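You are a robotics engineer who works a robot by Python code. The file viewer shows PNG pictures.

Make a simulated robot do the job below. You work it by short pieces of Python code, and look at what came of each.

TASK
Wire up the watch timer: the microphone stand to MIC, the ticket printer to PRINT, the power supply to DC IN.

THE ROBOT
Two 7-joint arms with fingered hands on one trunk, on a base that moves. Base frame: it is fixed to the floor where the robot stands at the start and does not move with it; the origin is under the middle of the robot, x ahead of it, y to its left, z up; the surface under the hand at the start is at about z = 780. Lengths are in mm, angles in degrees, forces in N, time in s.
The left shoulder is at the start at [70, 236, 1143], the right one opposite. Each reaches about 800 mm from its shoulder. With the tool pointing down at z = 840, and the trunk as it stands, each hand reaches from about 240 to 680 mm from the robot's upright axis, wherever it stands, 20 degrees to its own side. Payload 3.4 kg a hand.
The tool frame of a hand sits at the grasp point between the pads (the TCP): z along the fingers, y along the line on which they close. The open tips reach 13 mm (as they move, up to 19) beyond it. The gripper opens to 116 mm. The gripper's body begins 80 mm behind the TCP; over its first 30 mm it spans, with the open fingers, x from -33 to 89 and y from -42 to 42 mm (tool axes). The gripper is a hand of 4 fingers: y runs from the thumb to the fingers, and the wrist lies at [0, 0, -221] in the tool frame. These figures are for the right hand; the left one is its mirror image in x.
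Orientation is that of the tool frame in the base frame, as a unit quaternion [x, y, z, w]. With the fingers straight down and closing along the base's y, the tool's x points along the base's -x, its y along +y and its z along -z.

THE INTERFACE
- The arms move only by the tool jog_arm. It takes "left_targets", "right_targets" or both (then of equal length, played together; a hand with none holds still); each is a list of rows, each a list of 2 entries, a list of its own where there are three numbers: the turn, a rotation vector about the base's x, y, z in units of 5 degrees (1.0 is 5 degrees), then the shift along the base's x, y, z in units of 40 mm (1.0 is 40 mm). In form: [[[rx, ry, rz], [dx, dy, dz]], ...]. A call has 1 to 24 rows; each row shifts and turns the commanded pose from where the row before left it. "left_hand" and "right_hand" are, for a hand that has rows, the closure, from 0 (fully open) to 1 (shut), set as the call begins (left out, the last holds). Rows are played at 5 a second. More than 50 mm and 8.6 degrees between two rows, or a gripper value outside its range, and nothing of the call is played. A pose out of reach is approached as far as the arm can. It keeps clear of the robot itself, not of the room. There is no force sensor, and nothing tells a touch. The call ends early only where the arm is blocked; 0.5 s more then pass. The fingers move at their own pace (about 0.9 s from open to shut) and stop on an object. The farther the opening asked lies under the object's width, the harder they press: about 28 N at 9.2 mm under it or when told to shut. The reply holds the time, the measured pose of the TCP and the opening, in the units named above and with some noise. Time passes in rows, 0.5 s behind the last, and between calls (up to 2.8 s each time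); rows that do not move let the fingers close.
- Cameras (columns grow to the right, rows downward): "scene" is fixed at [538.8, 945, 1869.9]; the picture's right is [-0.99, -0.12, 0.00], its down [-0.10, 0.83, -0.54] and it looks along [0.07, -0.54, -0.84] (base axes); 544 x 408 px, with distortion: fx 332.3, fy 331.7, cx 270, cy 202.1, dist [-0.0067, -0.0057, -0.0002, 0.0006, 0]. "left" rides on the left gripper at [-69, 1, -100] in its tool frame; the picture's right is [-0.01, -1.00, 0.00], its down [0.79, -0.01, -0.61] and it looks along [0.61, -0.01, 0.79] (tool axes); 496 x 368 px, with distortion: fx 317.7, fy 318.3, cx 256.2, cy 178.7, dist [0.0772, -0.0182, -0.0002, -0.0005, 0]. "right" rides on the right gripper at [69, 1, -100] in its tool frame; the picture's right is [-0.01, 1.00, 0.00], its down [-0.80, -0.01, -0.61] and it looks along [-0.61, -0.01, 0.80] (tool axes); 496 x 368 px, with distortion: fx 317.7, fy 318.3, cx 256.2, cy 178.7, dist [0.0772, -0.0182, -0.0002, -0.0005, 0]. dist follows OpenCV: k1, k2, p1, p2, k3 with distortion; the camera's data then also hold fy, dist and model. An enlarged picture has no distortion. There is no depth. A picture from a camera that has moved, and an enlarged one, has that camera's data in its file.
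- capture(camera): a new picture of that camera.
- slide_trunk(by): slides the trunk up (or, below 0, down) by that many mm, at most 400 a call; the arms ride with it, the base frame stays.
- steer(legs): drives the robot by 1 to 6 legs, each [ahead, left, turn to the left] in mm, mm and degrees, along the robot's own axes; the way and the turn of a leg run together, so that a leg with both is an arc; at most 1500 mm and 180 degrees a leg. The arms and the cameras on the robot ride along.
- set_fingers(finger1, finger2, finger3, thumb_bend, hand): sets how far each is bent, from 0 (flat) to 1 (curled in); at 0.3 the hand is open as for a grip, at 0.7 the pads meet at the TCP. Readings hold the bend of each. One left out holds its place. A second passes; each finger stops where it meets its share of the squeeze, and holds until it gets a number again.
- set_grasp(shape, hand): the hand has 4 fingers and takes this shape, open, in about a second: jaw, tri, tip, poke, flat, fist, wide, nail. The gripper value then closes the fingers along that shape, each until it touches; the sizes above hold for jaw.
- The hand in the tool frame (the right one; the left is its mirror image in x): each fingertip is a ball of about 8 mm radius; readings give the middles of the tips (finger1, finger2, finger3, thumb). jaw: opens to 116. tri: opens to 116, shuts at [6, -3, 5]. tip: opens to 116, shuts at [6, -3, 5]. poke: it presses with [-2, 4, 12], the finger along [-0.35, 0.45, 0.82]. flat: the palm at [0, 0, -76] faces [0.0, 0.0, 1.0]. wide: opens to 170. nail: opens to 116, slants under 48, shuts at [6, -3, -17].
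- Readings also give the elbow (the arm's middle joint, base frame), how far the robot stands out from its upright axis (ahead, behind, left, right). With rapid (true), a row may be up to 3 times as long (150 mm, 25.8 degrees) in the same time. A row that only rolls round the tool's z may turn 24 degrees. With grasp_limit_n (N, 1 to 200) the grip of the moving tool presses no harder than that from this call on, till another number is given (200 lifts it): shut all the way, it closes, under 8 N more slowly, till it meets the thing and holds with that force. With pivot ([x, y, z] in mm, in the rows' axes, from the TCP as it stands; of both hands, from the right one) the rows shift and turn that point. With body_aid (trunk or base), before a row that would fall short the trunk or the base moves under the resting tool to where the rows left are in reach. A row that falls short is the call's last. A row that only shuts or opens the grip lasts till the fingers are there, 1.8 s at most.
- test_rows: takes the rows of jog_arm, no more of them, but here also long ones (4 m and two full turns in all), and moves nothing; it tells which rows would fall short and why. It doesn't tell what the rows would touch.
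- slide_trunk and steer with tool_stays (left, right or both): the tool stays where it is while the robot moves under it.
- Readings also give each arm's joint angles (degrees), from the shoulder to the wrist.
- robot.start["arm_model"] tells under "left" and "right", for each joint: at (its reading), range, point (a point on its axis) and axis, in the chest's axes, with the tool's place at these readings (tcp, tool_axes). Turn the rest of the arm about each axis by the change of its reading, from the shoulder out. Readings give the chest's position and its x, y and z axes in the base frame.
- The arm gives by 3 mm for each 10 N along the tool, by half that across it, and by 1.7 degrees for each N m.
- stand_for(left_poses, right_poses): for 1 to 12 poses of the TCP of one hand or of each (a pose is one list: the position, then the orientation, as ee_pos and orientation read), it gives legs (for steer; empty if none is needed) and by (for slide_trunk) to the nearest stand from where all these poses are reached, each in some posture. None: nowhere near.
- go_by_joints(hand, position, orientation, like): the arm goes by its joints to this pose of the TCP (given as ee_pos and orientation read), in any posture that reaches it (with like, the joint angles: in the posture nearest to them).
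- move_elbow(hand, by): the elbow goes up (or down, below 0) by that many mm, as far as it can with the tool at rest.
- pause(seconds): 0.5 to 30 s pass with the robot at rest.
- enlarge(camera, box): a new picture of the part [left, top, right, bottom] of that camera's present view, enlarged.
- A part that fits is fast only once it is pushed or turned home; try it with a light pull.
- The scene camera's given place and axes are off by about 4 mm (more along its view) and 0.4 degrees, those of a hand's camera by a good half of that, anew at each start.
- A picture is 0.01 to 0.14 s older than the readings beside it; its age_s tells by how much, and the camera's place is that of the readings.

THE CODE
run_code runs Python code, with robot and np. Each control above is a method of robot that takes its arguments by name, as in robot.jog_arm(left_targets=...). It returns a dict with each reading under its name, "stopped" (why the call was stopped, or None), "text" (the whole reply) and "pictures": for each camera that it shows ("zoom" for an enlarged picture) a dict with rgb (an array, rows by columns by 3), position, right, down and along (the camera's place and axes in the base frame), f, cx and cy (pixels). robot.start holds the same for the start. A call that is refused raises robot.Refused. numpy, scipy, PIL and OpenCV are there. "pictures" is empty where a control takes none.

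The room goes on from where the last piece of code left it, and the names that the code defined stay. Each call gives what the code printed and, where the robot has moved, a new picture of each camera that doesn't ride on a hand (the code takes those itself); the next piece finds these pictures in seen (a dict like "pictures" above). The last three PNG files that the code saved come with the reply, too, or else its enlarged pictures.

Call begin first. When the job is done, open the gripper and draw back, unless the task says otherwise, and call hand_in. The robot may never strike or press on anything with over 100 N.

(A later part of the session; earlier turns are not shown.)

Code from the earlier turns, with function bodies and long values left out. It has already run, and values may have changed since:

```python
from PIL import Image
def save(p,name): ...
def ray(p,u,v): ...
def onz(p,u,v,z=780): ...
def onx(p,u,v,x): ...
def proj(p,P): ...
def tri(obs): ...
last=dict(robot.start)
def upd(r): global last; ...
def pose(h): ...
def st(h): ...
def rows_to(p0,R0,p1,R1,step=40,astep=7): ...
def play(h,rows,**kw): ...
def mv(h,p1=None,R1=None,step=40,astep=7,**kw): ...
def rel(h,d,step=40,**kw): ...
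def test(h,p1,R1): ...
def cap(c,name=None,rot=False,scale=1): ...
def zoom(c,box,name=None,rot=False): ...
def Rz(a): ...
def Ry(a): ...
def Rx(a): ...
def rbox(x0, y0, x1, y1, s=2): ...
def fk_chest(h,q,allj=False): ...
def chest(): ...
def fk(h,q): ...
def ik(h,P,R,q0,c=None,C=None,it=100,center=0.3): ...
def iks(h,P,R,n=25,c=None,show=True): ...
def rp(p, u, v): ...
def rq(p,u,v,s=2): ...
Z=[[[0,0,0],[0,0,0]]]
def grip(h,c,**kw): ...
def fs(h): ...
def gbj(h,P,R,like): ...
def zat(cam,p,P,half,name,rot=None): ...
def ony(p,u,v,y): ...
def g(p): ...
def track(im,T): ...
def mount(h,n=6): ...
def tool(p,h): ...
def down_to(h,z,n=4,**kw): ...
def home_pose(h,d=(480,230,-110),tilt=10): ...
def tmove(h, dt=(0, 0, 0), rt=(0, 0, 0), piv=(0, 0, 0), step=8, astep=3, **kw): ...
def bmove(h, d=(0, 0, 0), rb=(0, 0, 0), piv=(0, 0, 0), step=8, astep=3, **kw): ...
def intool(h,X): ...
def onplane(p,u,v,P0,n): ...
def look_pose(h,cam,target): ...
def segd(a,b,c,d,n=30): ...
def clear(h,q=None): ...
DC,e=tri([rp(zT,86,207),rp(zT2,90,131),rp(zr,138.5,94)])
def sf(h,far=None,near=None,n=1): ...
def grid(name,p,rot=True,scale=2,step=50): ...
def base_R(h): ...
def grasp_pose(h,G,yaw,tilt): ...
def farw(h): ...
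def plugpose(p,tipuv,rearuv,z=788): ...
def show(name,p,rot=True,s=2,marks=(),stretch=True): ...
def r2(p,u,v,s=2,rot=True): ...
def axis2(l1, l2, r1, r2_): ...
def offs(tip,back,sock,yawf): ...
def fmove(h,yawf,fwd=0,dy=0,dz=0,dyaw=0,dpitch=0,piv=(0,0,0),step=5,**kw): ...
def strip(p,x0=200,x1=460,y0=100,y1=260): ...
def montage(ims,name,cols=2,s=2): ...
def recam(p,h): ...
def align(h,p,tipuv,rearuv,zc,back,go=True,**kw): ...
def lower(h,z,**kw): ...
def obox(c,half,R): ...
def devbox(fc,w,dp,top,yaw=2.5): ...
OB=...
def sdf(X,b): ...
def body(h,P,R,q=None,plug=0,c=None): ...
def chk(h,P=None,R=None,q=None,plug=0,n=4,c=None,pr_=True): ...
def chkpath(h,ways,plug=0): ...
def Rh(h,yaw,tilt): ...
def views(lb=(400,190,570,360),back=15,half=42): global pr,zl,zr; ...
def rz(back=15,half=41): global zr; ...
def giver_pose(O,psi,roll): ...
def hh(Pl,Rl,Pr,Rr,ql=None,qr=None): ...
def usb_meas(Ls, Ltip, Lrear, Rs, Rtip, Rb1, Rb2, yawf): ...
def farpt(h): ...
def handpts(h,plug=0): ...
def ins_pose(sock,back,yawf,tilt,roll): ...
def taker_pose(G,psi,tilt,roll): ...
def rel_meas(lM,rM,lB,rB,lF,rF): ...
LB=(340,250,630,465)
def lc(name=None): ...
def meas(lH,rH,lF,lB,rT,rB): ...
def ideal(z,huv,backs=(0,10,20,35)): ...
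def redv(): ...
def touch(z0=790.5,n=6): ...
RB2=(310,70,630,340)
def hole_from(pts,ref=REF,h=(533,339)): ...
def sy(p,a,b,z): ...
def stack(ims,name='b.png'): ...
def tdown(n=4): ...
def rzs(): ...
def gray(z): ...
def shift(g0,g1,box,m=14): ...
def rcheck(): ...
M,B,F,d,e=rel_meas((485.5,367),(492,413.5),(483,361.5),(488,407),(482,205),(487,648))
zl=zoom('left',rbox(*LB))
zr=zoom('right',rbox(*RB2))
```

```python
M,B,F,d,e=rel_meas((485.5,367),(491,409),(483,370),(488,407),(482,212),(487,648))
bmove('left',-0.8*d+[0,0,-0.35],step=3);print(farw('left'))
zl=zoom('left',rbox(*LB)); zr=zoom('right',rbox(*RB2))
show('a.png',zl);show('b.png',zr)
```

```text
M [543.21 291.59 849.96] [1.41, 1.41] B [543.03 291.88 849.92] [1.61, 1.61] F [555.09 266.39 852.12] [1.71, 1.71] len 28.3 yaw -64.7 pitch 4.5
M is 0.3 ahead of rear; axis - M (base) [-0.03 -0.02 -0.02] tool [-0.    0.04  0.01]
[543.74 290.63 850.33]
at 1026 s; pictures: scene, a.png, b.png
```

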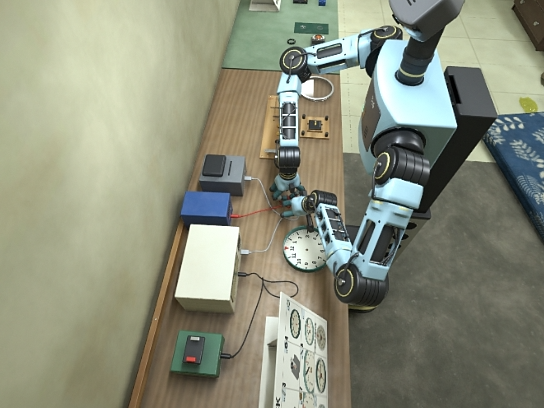

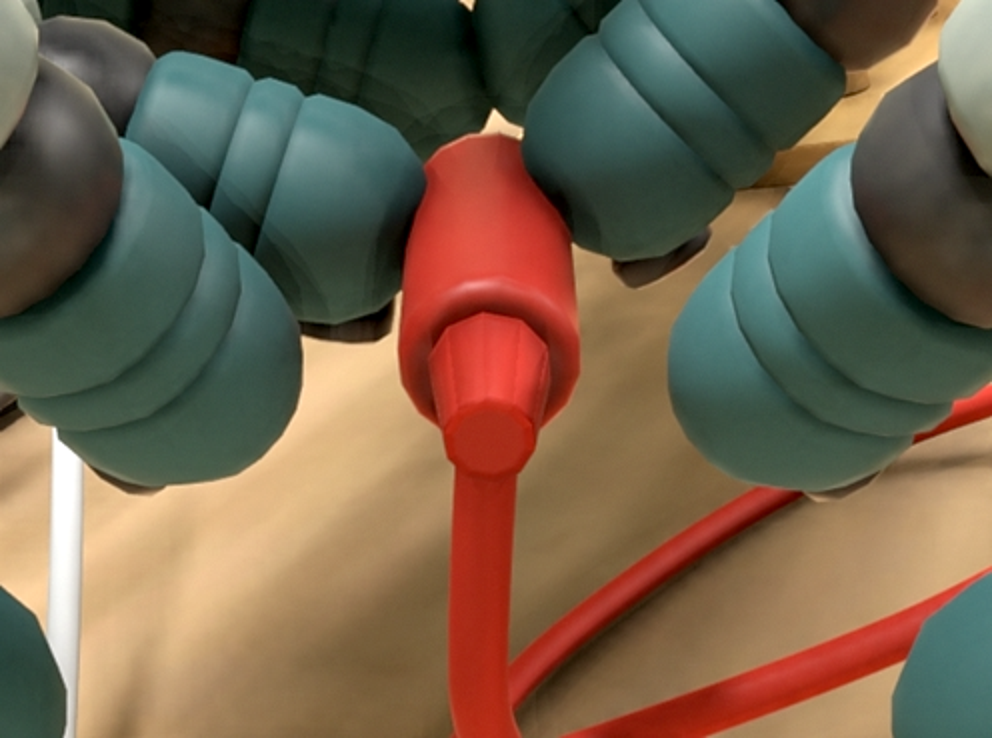

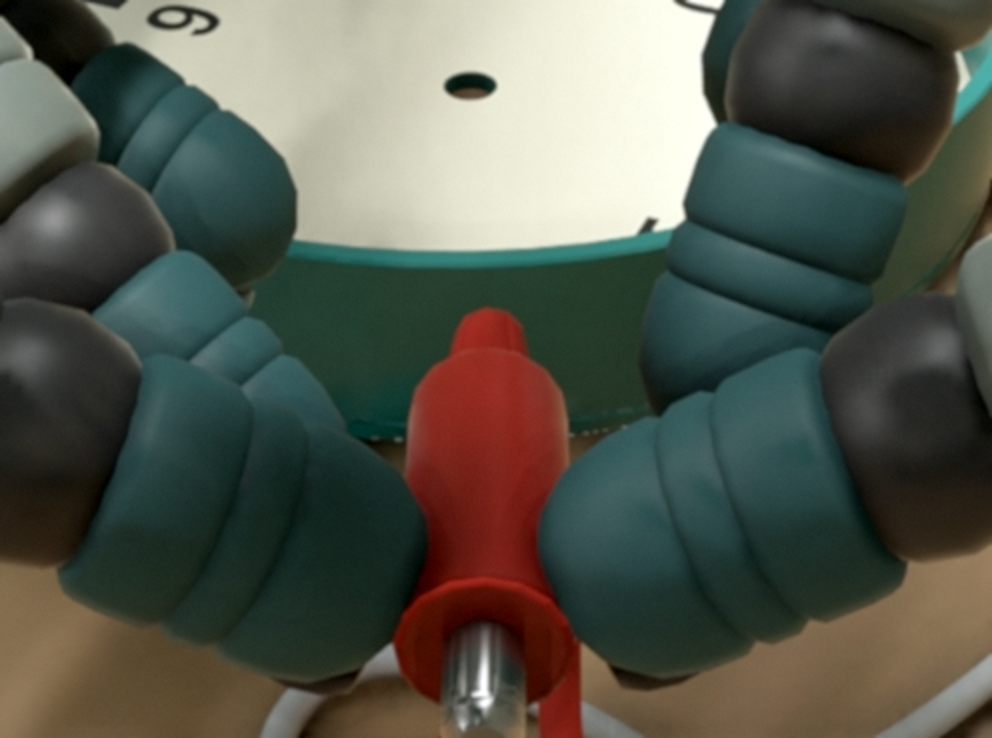

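```python
M,B,F,d,e=rel_meas((485.5,367),(496,402),(489.5,361.5),(488,407),(488,205),(487,648))
sf('left',far=0.71);upd(robot.pause(seconds=0.6));fs('left');fs('right')
zl=zoom('left',rbox(*LB)); zr=zoom('right',rbox(*RB2))
show('a.png',zl);show('b.png',zr)
```

```text
M [542.97 293.18 849.49] [1.43, 1.43] B [542.85 292.38 849.56] [1.62, 1.62] F [554.95 266.79 851.76] [1.71, 1.71] len 28.4 yaw -64.7 pitch 4.5
M is -0.7 ahead of rear; axis - M (base) [-0.4  -0.19  0.01] tool [ 0.05  0.43 -0.1 ]
left fingers gap 39.8 bend [0.59, 0.66, 0.67, 0.48] tips [[-18.8, 26.4, -13.9], [19.0, 13.4, 4.6], [18.8, -11.8, 4.9], [-18.9, -26.4, -14.3]]
right nail gap 1.6 bend [0.76, 0.73, 0.73, 0.54] tips [[18.5, 7.5, -17.9], [-19.3, 12.0, -17.1], [-18.5, -10.6, -17.4], [19.6, -6.1, -19.0]]
at 1028 s; pictures: scene, a.png, b.png
```

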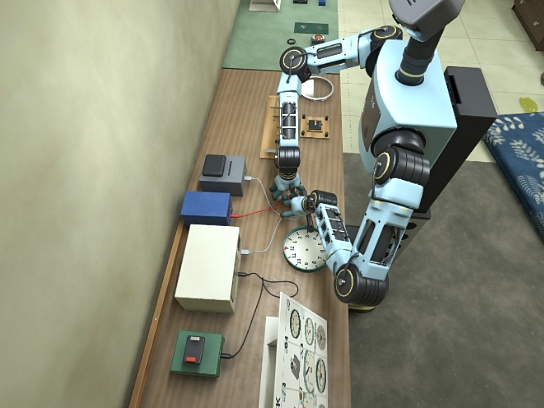

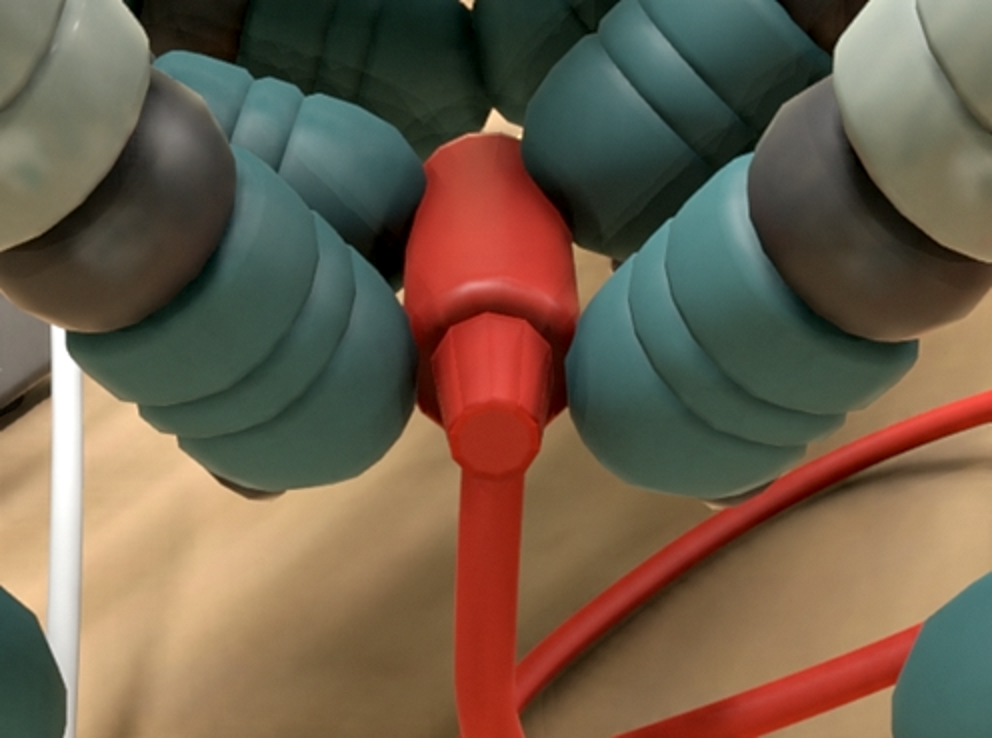

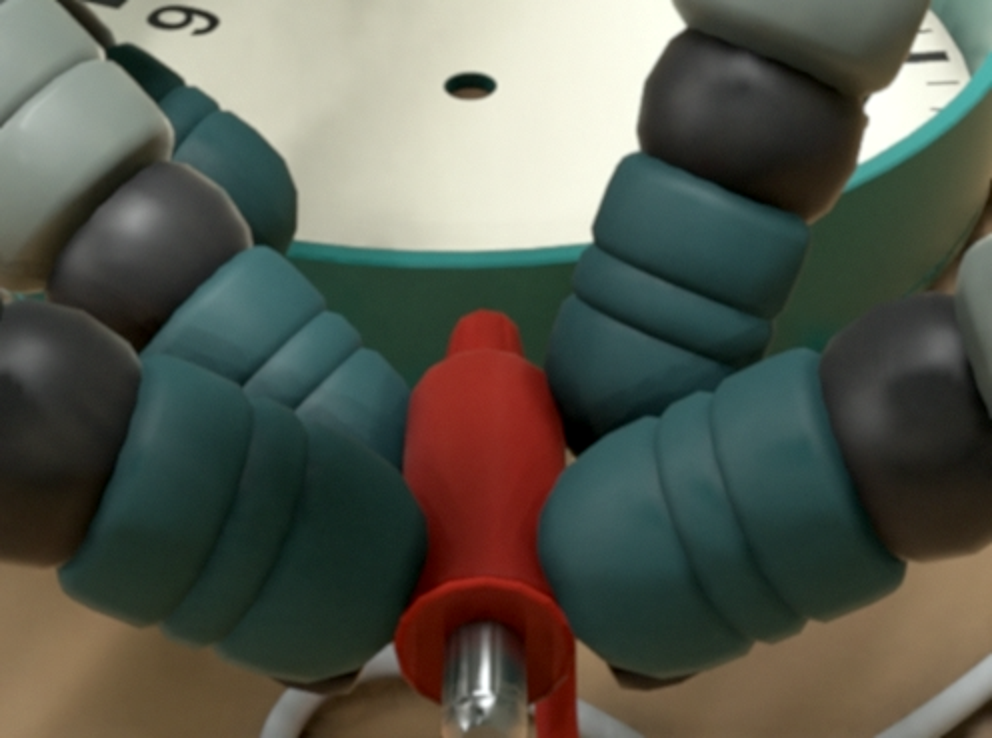

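```python
grip('right',0.70);fs('left');fs('right')
zl=zoom('left',rbox(*LB)); zr=zoom('right',rbox(*RB2))
show('a.png',zl);show('b.png',zr)
```

```text
left fingers gap 39.8 bend [0.59, 0.66, 0.67, 0.48] tips [[-18.8, 26.4, -13.9], [19.0, 13.4, 4.6], [18.8, -11.8, 4.9], [-18.9, -26.4, -14.3]]
right nail gap 34.3 bend [0.62, 0.62, 0.62, 0.48] tips [[18.4, 23.8, -16.5], [-18.9, 25.1, -17.0], [-18.4, -25.2, -17.1], [17.7, -25.5, -17.7]]
at 1029 s; pictures: scene, a.png, b.png
```

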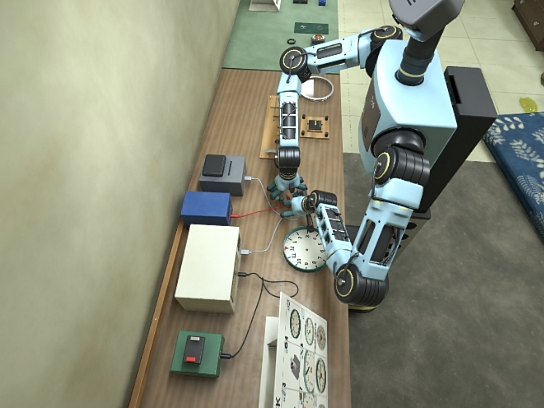

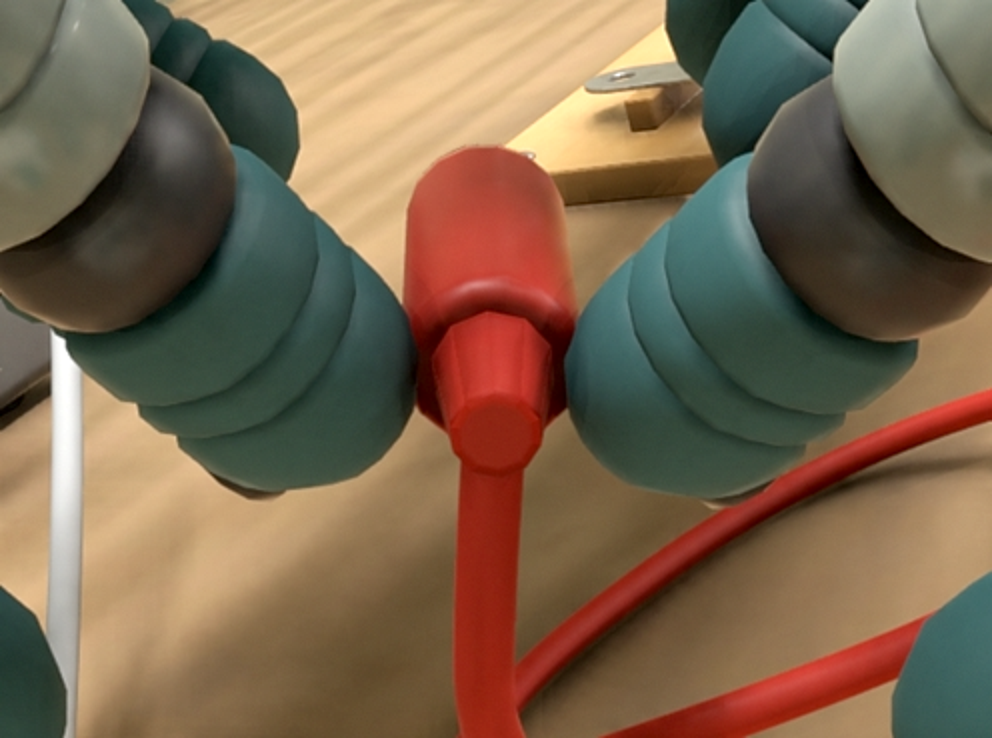

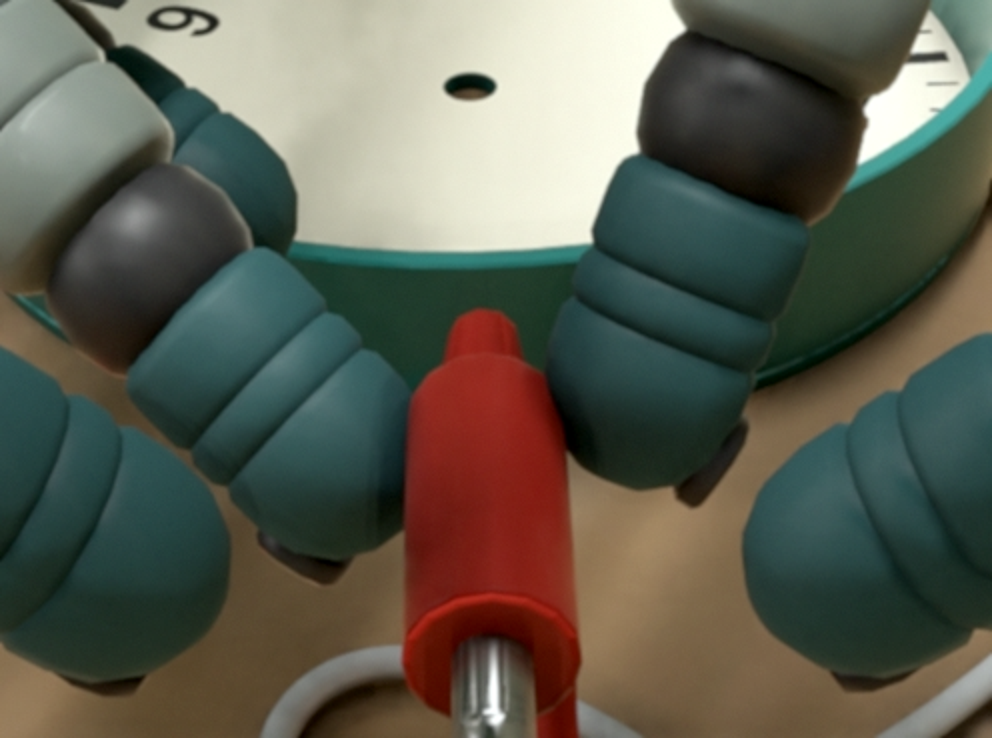

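```python
bmove('right',[17,-38,16],step=12)
ims=[lc()]
upd(robot.jog_arm(left_targets=Z,grasp_limit_n=200))
sf('left',far=0.76);fs('left')
ims.append(lc())
upd(robot.pause(seconds=1.5));fs('left')
ims.append(lc())
zr=zoom('right',rbox(330,20,630,280))
Image.fromarray(np.hstack(ims).astype(np.uint8)).save('a.png');show('b.png',zr)
zl=zoom('left',rbox(*LB));show('c.png',zl)
```

```text
left fingers gap 39.8 bend [0.59, 0.67, 0.68, 0.48] tips [[-18.8, 26.4, -13.9], [18.5, 12.3, 5.9], [19.5, -11.2, 4.3], [-18.9, -26.4, -14.3]]
left fingers gap 39.8 bend [0.59, 0.67, 0.68, 0.48] tips [[-18.8, 26.4, -13.9], [18.5, 12.3, 5.9], [19.5, -11.2, 4.3], [-18.9, -26.4, -14.3]]
at 1033 s; pictures: scene, a.png, b.png, c.png
```

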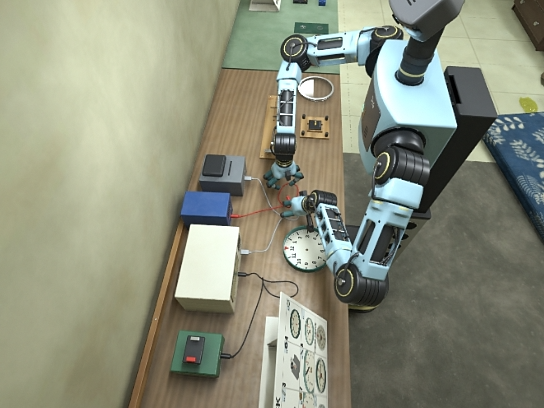

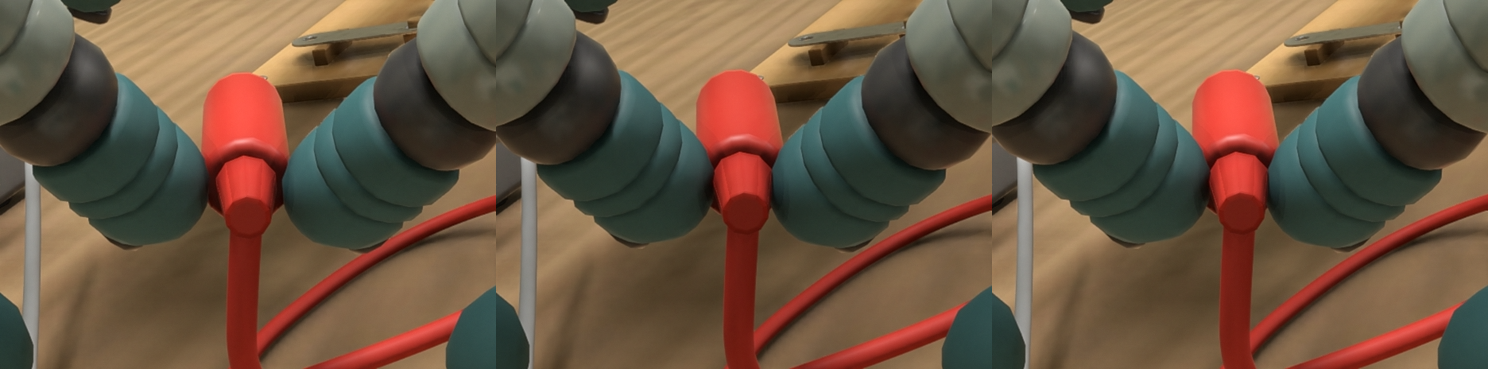

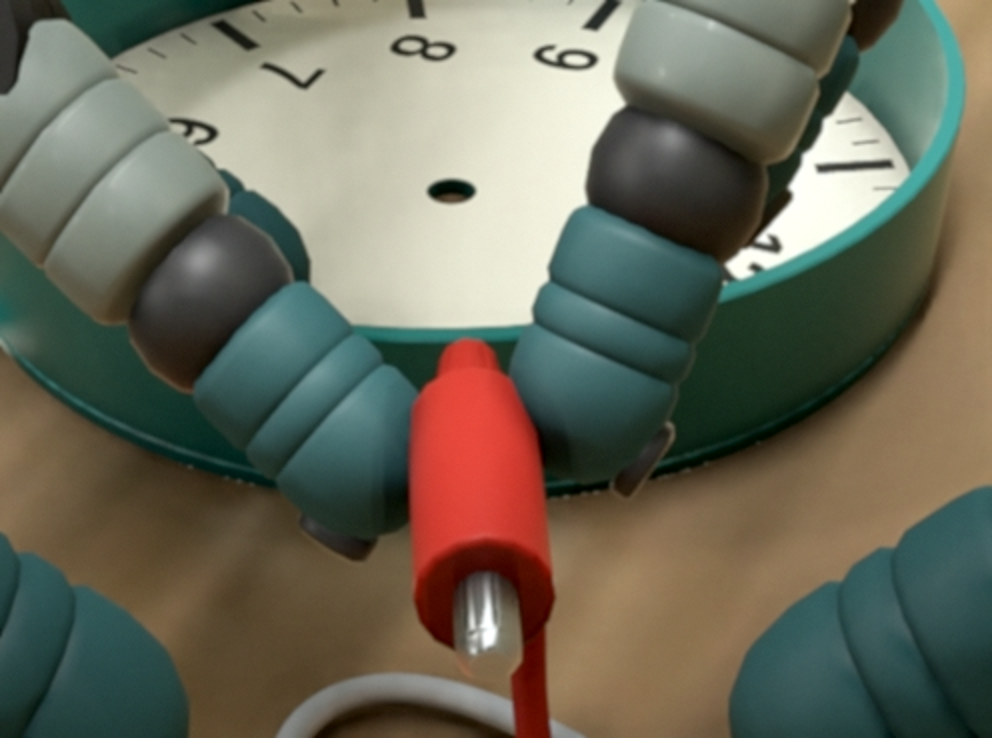

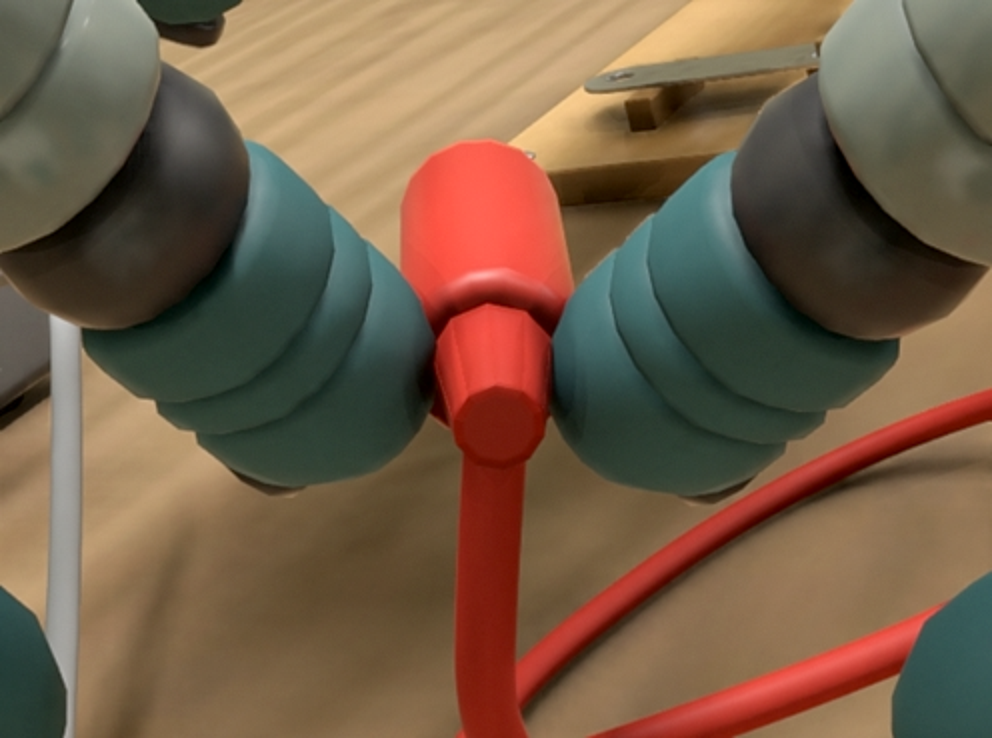

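```python
B,e1=tri([r2(zl,491,353),r2(zr,472,416)]);F,e2=tri([r2(zl,478,211),r2(zr,484,597)])
d=F-B;print(B,F,e1,e2,np.linalg.norm(d));d/=np.linalg.norm(d)
Pl_,Rl_=pose('left');dT=Rl_.inv().apply(d)
print('dir tool',dT,'tilt eq',np.degrees(np.arctan2(dT[2],dT[0])),'side',np.degrees(np.arcsin(dT[1])),'B tool',intool('left',B),'F tool',intool('left',F))
print('yaw',np.degrees(np.arctan2(d[1],d[0])),'pitch',np.degrees(np.arcsin(d[2])))
st('left');st('right')
print(OB)
ways=[pose('left'),taker_pose([570,350,895],-50,28,13),taker_pose([600,430,900],-25,27,13),taker_pose([615,500,890],-8,27,12.5),ins_pose(DC+[0,-50,60],62,-3,26,12.5),ins_pose(DC+[0,0,30],56,0,27,13),ins_pose(DC,54,0,27,13)]
chkpath('left',ways,plug=42)
rows=[]
for a,b in zip(ways[:-1],ways[1:]): rows+=rows_to(a[0],a[1],b[0],b[1],100,20)
print(robot.test_rows(left_targets=rows)['text'])
```

```text
[541.86 293.51 850.69] [554.82 268.43 851.95] [1.58, 1.58] [1.72, 1.72] 28.25439539503203
dir tool [ 0.88 -0.03  0.48] tilt eq 28.869403829038653 side -1.7745368439289357 B tool [15.98  0.11  2.4 ] F tool [40.71 -0.76 16.04]
yaw -62.67649968298919 pitch 2.560715762340605
left t 1032.9 pos [536.7 307.6 844.7] x [ 0.27 -0.82  0.5 ] y [-0.87 -0.43 -0.23] z [ 0.41 -0.37 -0.83] gap 39.8 
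  J [17.4, 54.8, -78.4, 128.2, 4.0, -51.1, -70.9] elbow [361.4, 669.8, 1119.3] base [234.4, 226.3, -0.2] chestz 1289.4
right t 1032.9 pos [577.8 214.7 856. ] x [ 0.42 -0.91  0.  ] y [-0.91 -0.42 -0.  ] z [ 0. -0. -1.] gap 34.6 
  J [77.5, 15.0, -116.3, 101.0, 70.5, -64.3, -111.7] elbow [564.4, -58.1, 1219.3] base [234.4, 226.3, -0.2] chestz 1289.4
{'timer': (array([775.92, 572.71, 856.5 ]), array([ 85. , 121. ,  75.5]), array([[ 1.  , -0.04,  0.  ],
       [ 0.04,  1.  ,  0.  ],
       [ 0.  ,  0.  ,  1.  ]])), 'stand': (array([761.94, 820.62, 818.5 ]), array([60. , 52. , 37.5]), array([[ 1.  , -0.04,  0.  ],
       [ 0.04,  1.  ,  0.  ],
       [ 0.  ,  0.  ,  1.  ]])), 'clamp': (array([765.98, 819.09, 843.5 ]), array([25. , 35. , 62.5]), array([[ 1.  , -0.04,  0.  ],
       [ 0.04,  1.  ,  0.  ],
       [ 0.  ,  0.  ,  1.  ]])), 'psu': (array([837.93, 356.27, 836.5 ]), array([75. , 50. , 55.5]), array([[ 1.  , -0.04,  0.  ],
       [ 0.04,  1.  ,  0.  ],
       [ 0.  ,  0.  ,  1.  ]])), 'printer': (array([801.93, 177.05, 835.5 ]), array([70. , 66. , 54.5]), array([[ 1.  , -0.04,  0.  ],
       [ 0.04,  1.  ,  0.  ],
       [ 0.  ,  0.  ,  1.  ]])), 'sign': (array([463.42, 882.41, 913.5 ]), array([151.82, 205.  ,   3.  ]), array([[ 0.51, -0.03, -0.86],
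       [ 0.02,  1.  , -0.03],
       [ 0.86,  0.  ,  0.51]])), 'gus': (array([530., 765., 880.]), array([100.,   3.,  15.]), array([[-0.29, -0.  , -0.96],
       [ 0.  ,  1.  , -0.  ],
       [ 0.96,  0.  , -0.29]])), 'clock': (array([467., 433., 798.]), array([75., 75., 18.]), array([[1., 0., 0.],
       [0., 1., 0.],
       [0., 0., 1.]])), 'wall': (array([1000.,    0., 1000.]), array([  45., 2000., 1000.]), array([[ 1.  , -0.03,  0.  ],
       [ 0.03,  1.  ,  0.  ],
       [ 0.  ,  0.  ,  1.  ]])), 'holder': (array([ 462., -162.,  795.]), array([60., 60., 15.]), array([[ 1.  , -0.03,  0.  ],
       [ 0.03,  1.  ,  0.  ],
       [ 0.  ,  0.  ,  1.  ]])), 'spindle': (array([ 463., -162.,  810.]), array([ 5.,  5., 25.]), array([[1., 0., 0.],
       [0., 1., 0.],
       [0., 0., 1.]])), 'plugA': (array([668., 568., 824.]), array([26.,  8., 12.]), array([[ 1.  , -0.04,  0.  ],
       [ 0.04,  1.  ,  0.  ],
       [ 0.  ,  0.  ,  1.  ]]))}
[559. 365. 890.] [(33, 'clock', 'ntip'), (43, 'clock', 'ndip'), (47, 'clock', 'npip'), (53, 'clock', 'nprox')]
[583. 439. 896.] [(63, 'clock', 'ntip'), (69, 'clock', 'ndip'), (71, 'clock', 'ftip'), (71, 'timer', 'plug')]
[596. 504. 886.] [(41, 'timer', 'plug'), (64, 'clock', 'ntip'), (67, 'clock', 'ndip'), (67, 'timer', 'ftip')]
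[610. 604. 876.] [(22, 'timer', 'plug'), (36, 'plugA', 'ftip'), (47, 'plugA', 'fdip'), (51, 'timer', 'ftip')]
[615. 650. 846.] [(14, 'timer', 'plug'), (19, 'sign', 'wrist'), (20, 'sign', 'flange'), (23, 'sign', 'cam')]
[617. 650. 816.] [(12, 'timer', 'plug'), (16, 'sign', 'wrist'), (19, 'plugA', 'fpip'), (20, 'sign', 'flange')]
every row is in reach
left fingertips at the last pose, as now bent (base frame): [[594.0, 623.0, 814.0], [637.0, 638.0, 817.0], [636.0, 660.0, 824.0], [594.0, 676.0, 826.0]]
at 1033 s; pictures: scene
```

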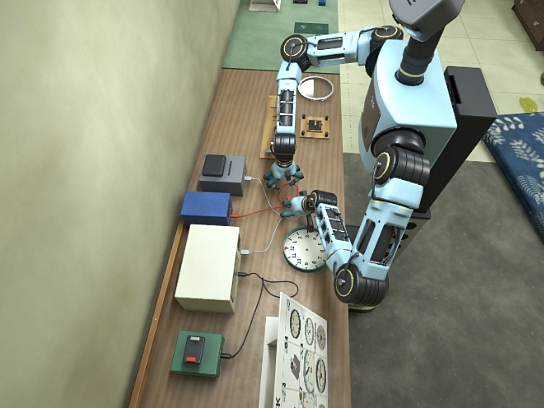

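```python
dT0=dT.copy();BT0=intool('left',B);FT0=intool('left',F)
P,R=taker_pose([562,335,895],-55,29,13)
print(robot.test_rows(left_targets=rows_to(*pose('left'),P,R,100,20))['text'][:80])
mv('left',P,R,step=8,astep=3);st('left')
l=cap('left');show('a.png',l)
s=zoom('scene',[190,160,330,265]);show('b.png',s,rot=False)
r=cap('right');show('c.png',r)
```

```text
every row is in reach
left fingertips at the last pose, as now bent (base frame)
left t 1035.2 pos [551.7 351.7 890.4] x [ 0.42 -0.78  0.47] y [-0.8  -0.56 -0.23] z [ 0.44 -0.28 -0.85] gap 39.8 
  J [18.7, 63.0, -73.1, 137.9, 9.9, -58.9, -64.9] elbow [358.0, 691.8, 1151.3] base [234.4, 226.3, -0.2] chestz 1289.4
at 1035 s; pictures: scene, a.png, b.png, c.png
```

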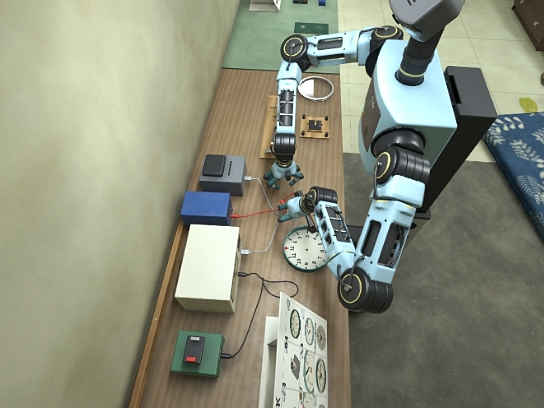

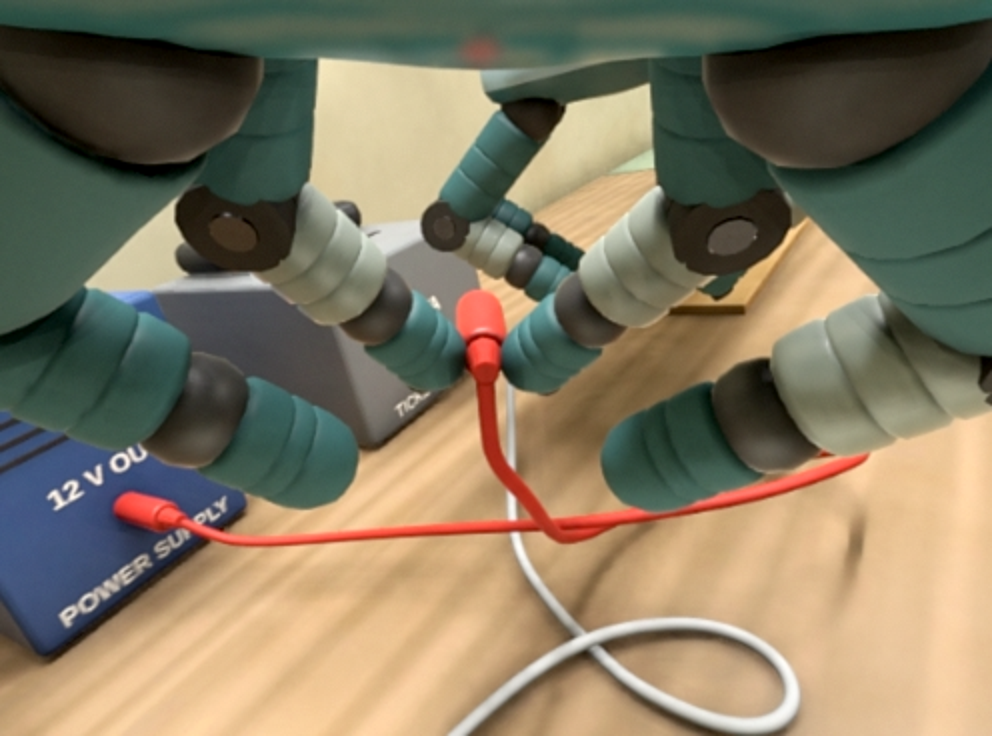

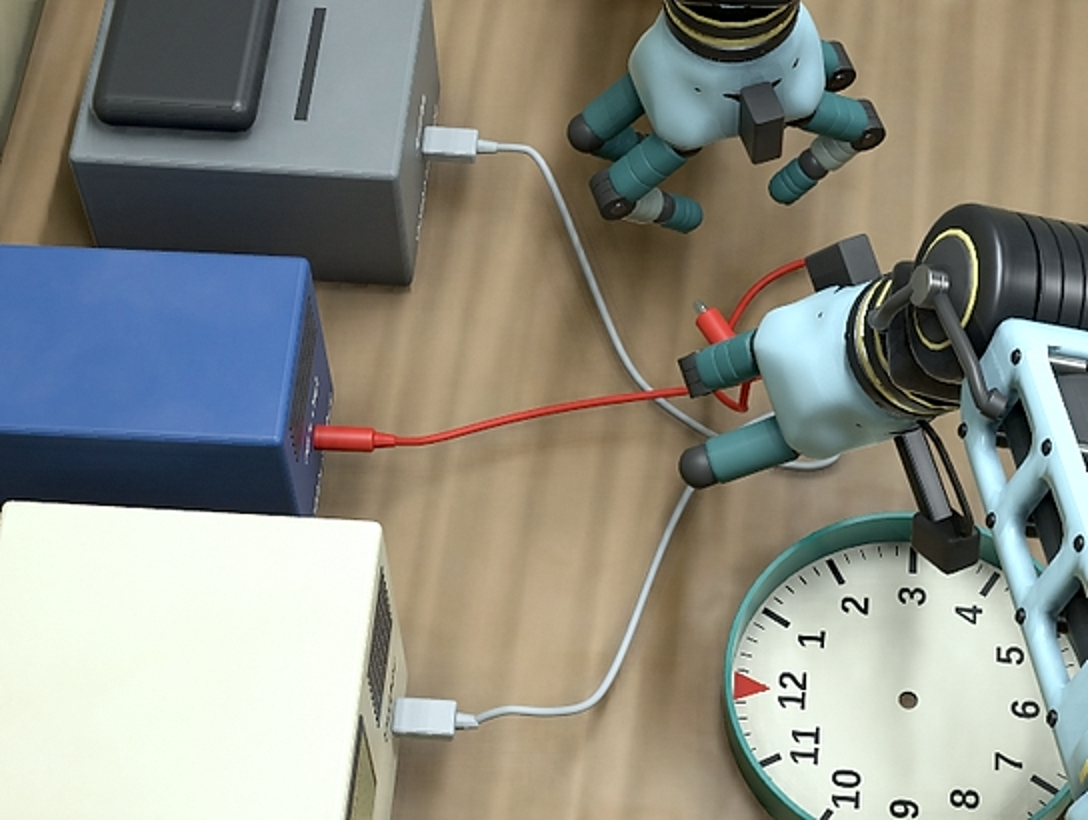

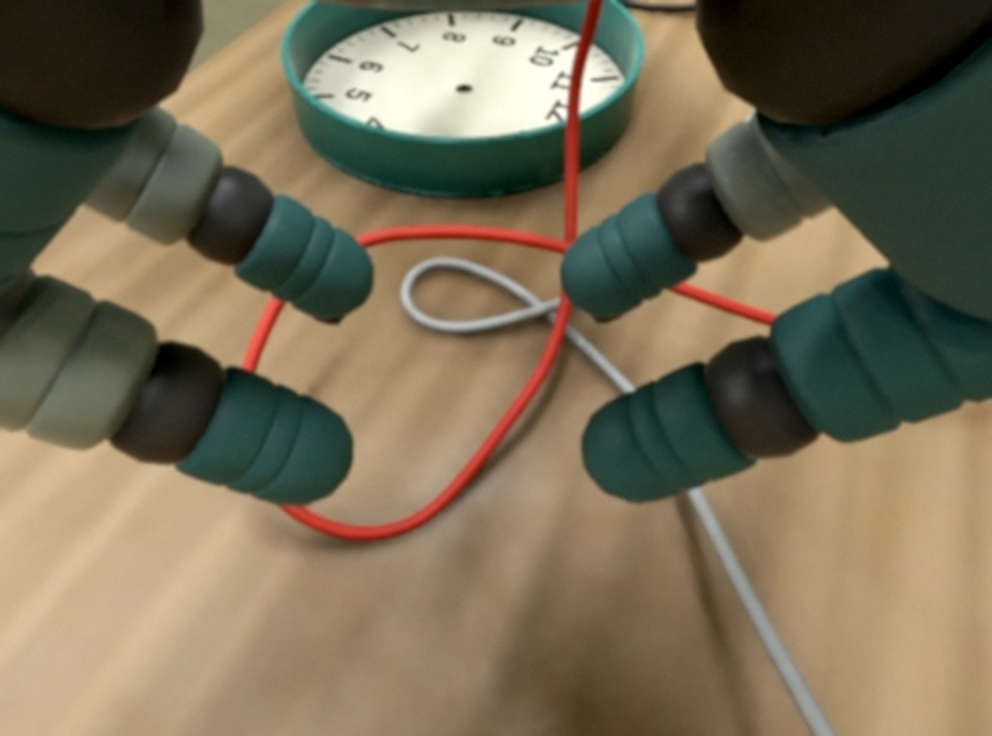

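```python
Pr,Rr=look_pose('right',np.array([585,110,965.]),[600,420,800])
print(Pr);chk('right',Pr,Rr,last['right_joint angles']);test('right',Pr,Rr)
hh(*pose('left'),Pr,Rr)
```

```text
[591.04 214.14 902.71]
[(82, 'printer', 'npip'), (87, 'printer', 'fpip'), (102, 'printer', 'nprox'), (103, 'printer', 'ndip')]
every row is in reach
right fingertips at the last pose, as now bent (base frame): [[565.0, 191.0, 910.0], [567.0, 226.0, 926.0], [617.0, 223.0, 926.0], [615.0, 189.0, 910.0]]
[(82.5, 'fpip', 'fpip'), (89.8, 'fpip', 'fdip'), (90.8, 'fdip', 'fpip'), (90.9, 'fdip', 'fdip'), (92.6, 'fprox', 'fpip')]
at 1035 s; pictures: scene
```

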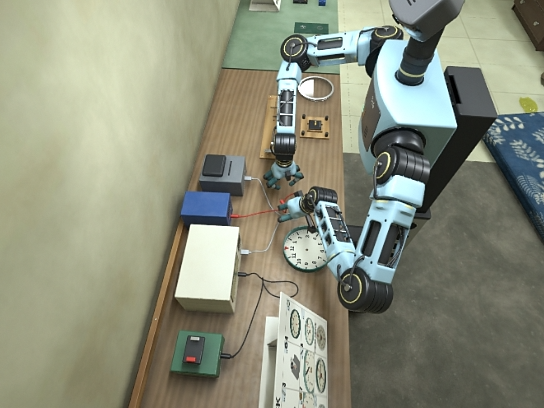

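```python
mv('right',Pr,Rr,step=25,astep=7,right_hand=0.45)
P,R=taker_pose([595,420,900],-30,28,13)
mv('left',P,R,step=8,astep=3);st('left')
l=cap('left');show('a.png',l)
s=zoom('scene',[190,175,330,280]);show('b.png',s,rot=False)
r=cap('right');show('c.png',r)
```

```text
left t 1039.7 pos [582.2 431.8 895.1] x [ 0.71 -0.53  0.46] y [-0.49 -0.84 -0.23] z [ 0.51 -0.06 -0.86] gap 39.8 
  J [15.5, 69.4, -65.9, 137.7, 8.8, -64.4, -44.0] elbow [348.5, 711.3, 1176.7] base [234.4, 226.3, -0.2] chestz 1289.0
at 1040 s; pictures: scene, a.png, b.png, c.png
```

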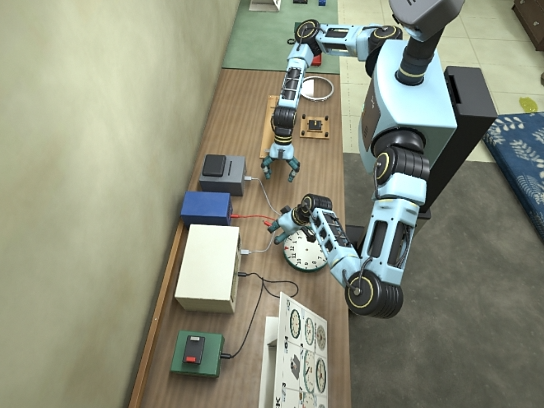

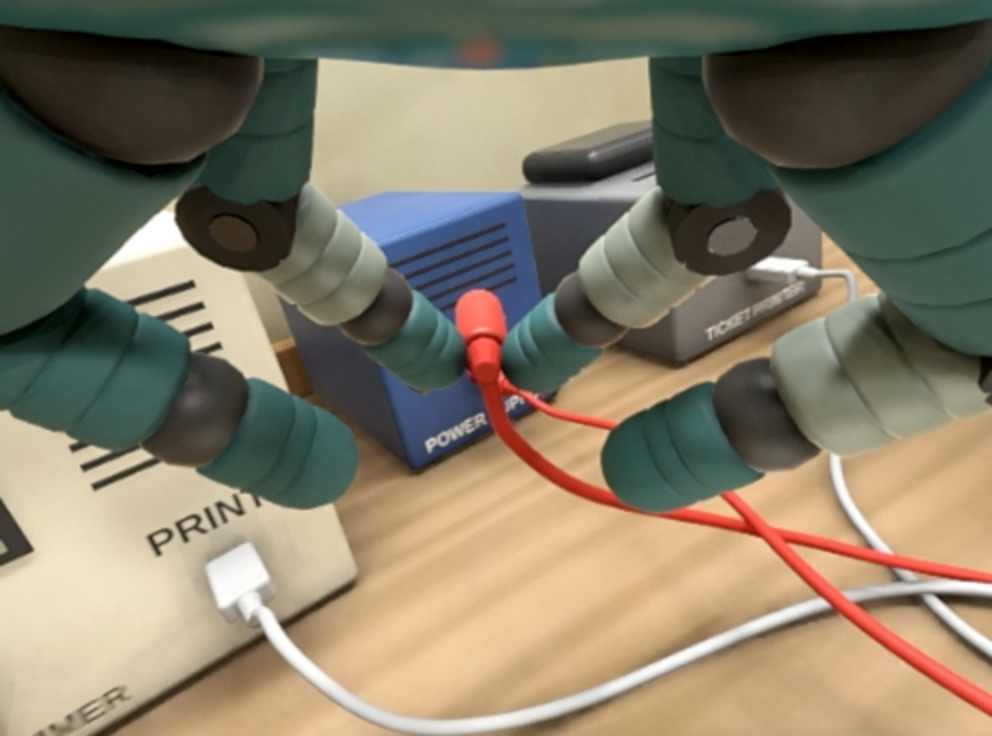

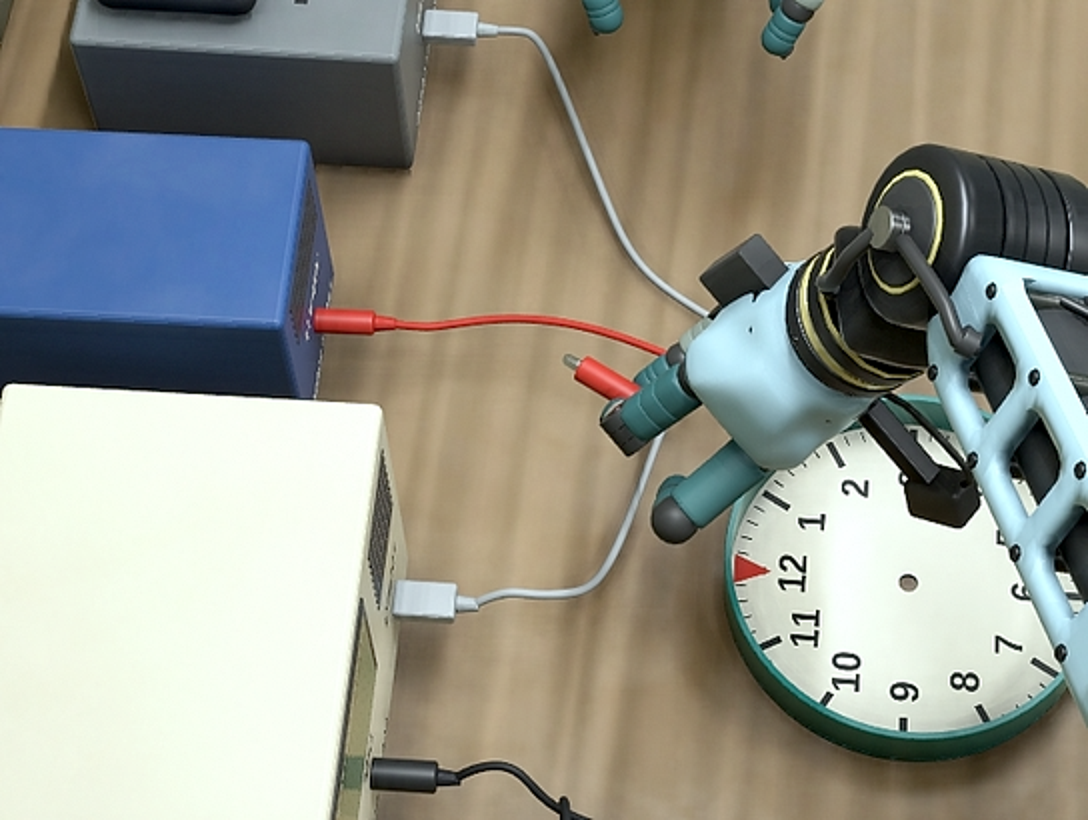

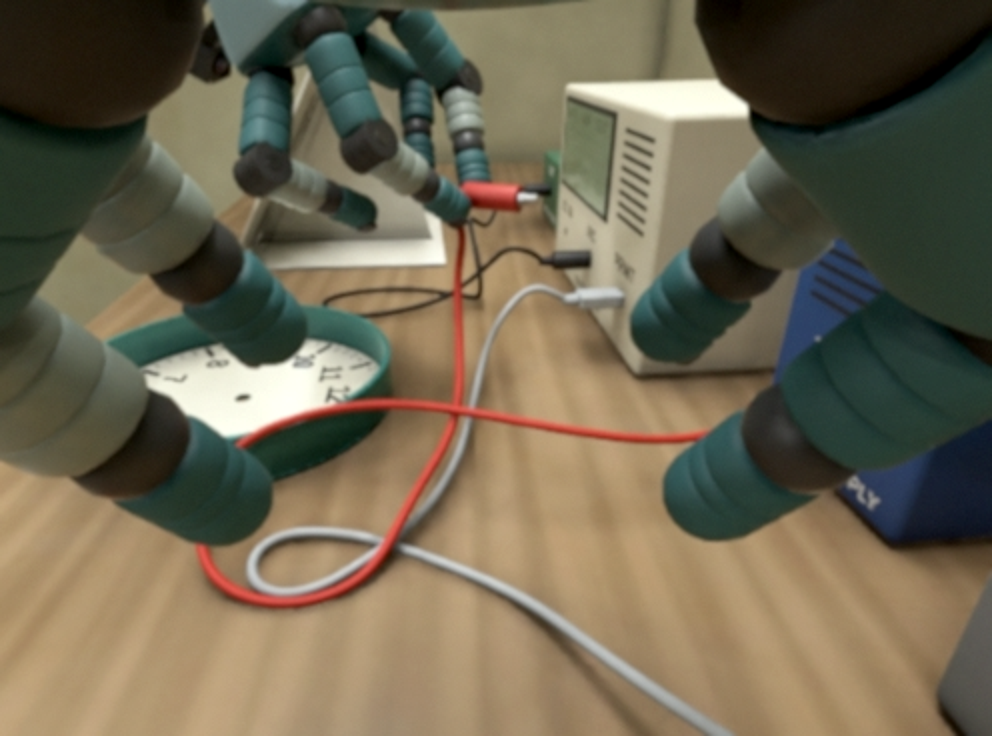

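```python
P1,R1=taker_pose([603,440,930],-24,28,13)
P,R=taker_pose([612,505,930],-10,28,13)
rows=rows_to(*pose('left'),P1,R1,8,3)+rows_to(P1,R1,P,R,8,3)
print(robot.test_rows(left_targets=rows)['text'][:200]);chkpath('left',[pose('left'),(P1,R1),(P,R)],plug=42)
play('left',rows);st('left')
l=cap('left');show('a.png',l)
s=zoom('scene',[190,175,330,280]);show('b.png',s,rot=False)
r=cap('right');show('c.png',r)
```

```text
every row is in reach
left fingertips at the last pose, as now bent (base frame): [[564.0, 487.0, 922.0], [609.0, 494.0, 926.0], [612.0, 516.0, 933.0], [573.0, 539.0, 934.0]]
[586. 449. 925.] [(65, 'timer', 'plug'), (68, 'clock', 'ntip'), (73, 'clock', 'ndip'), (78, 'clock', 'npip')]
[593. 509. 925.] [(46, 'timer', 'plug'), (70, 'timer', 'ftip'), (76, 'timer', 'fdip'), (90, 'timer', 'fpip')]
left t 1042.9 pos [592.2 508.4 925.5] x [ 0.85 -0.26  0.46] y [-0.17 -0.96 -0.23] z [ 0.5   0.12 -0.86] gap 39.8 
  J [15.7, 80.2, -59.3, 140.8, 16.2, -68.5, -28.1] elbow [330.9, 727.6, 1225.4] base [234.4, 226.3, -0.2] chestz 1290.2
at 1043 s; pictures: scene, a.png, b.png, c.png
```

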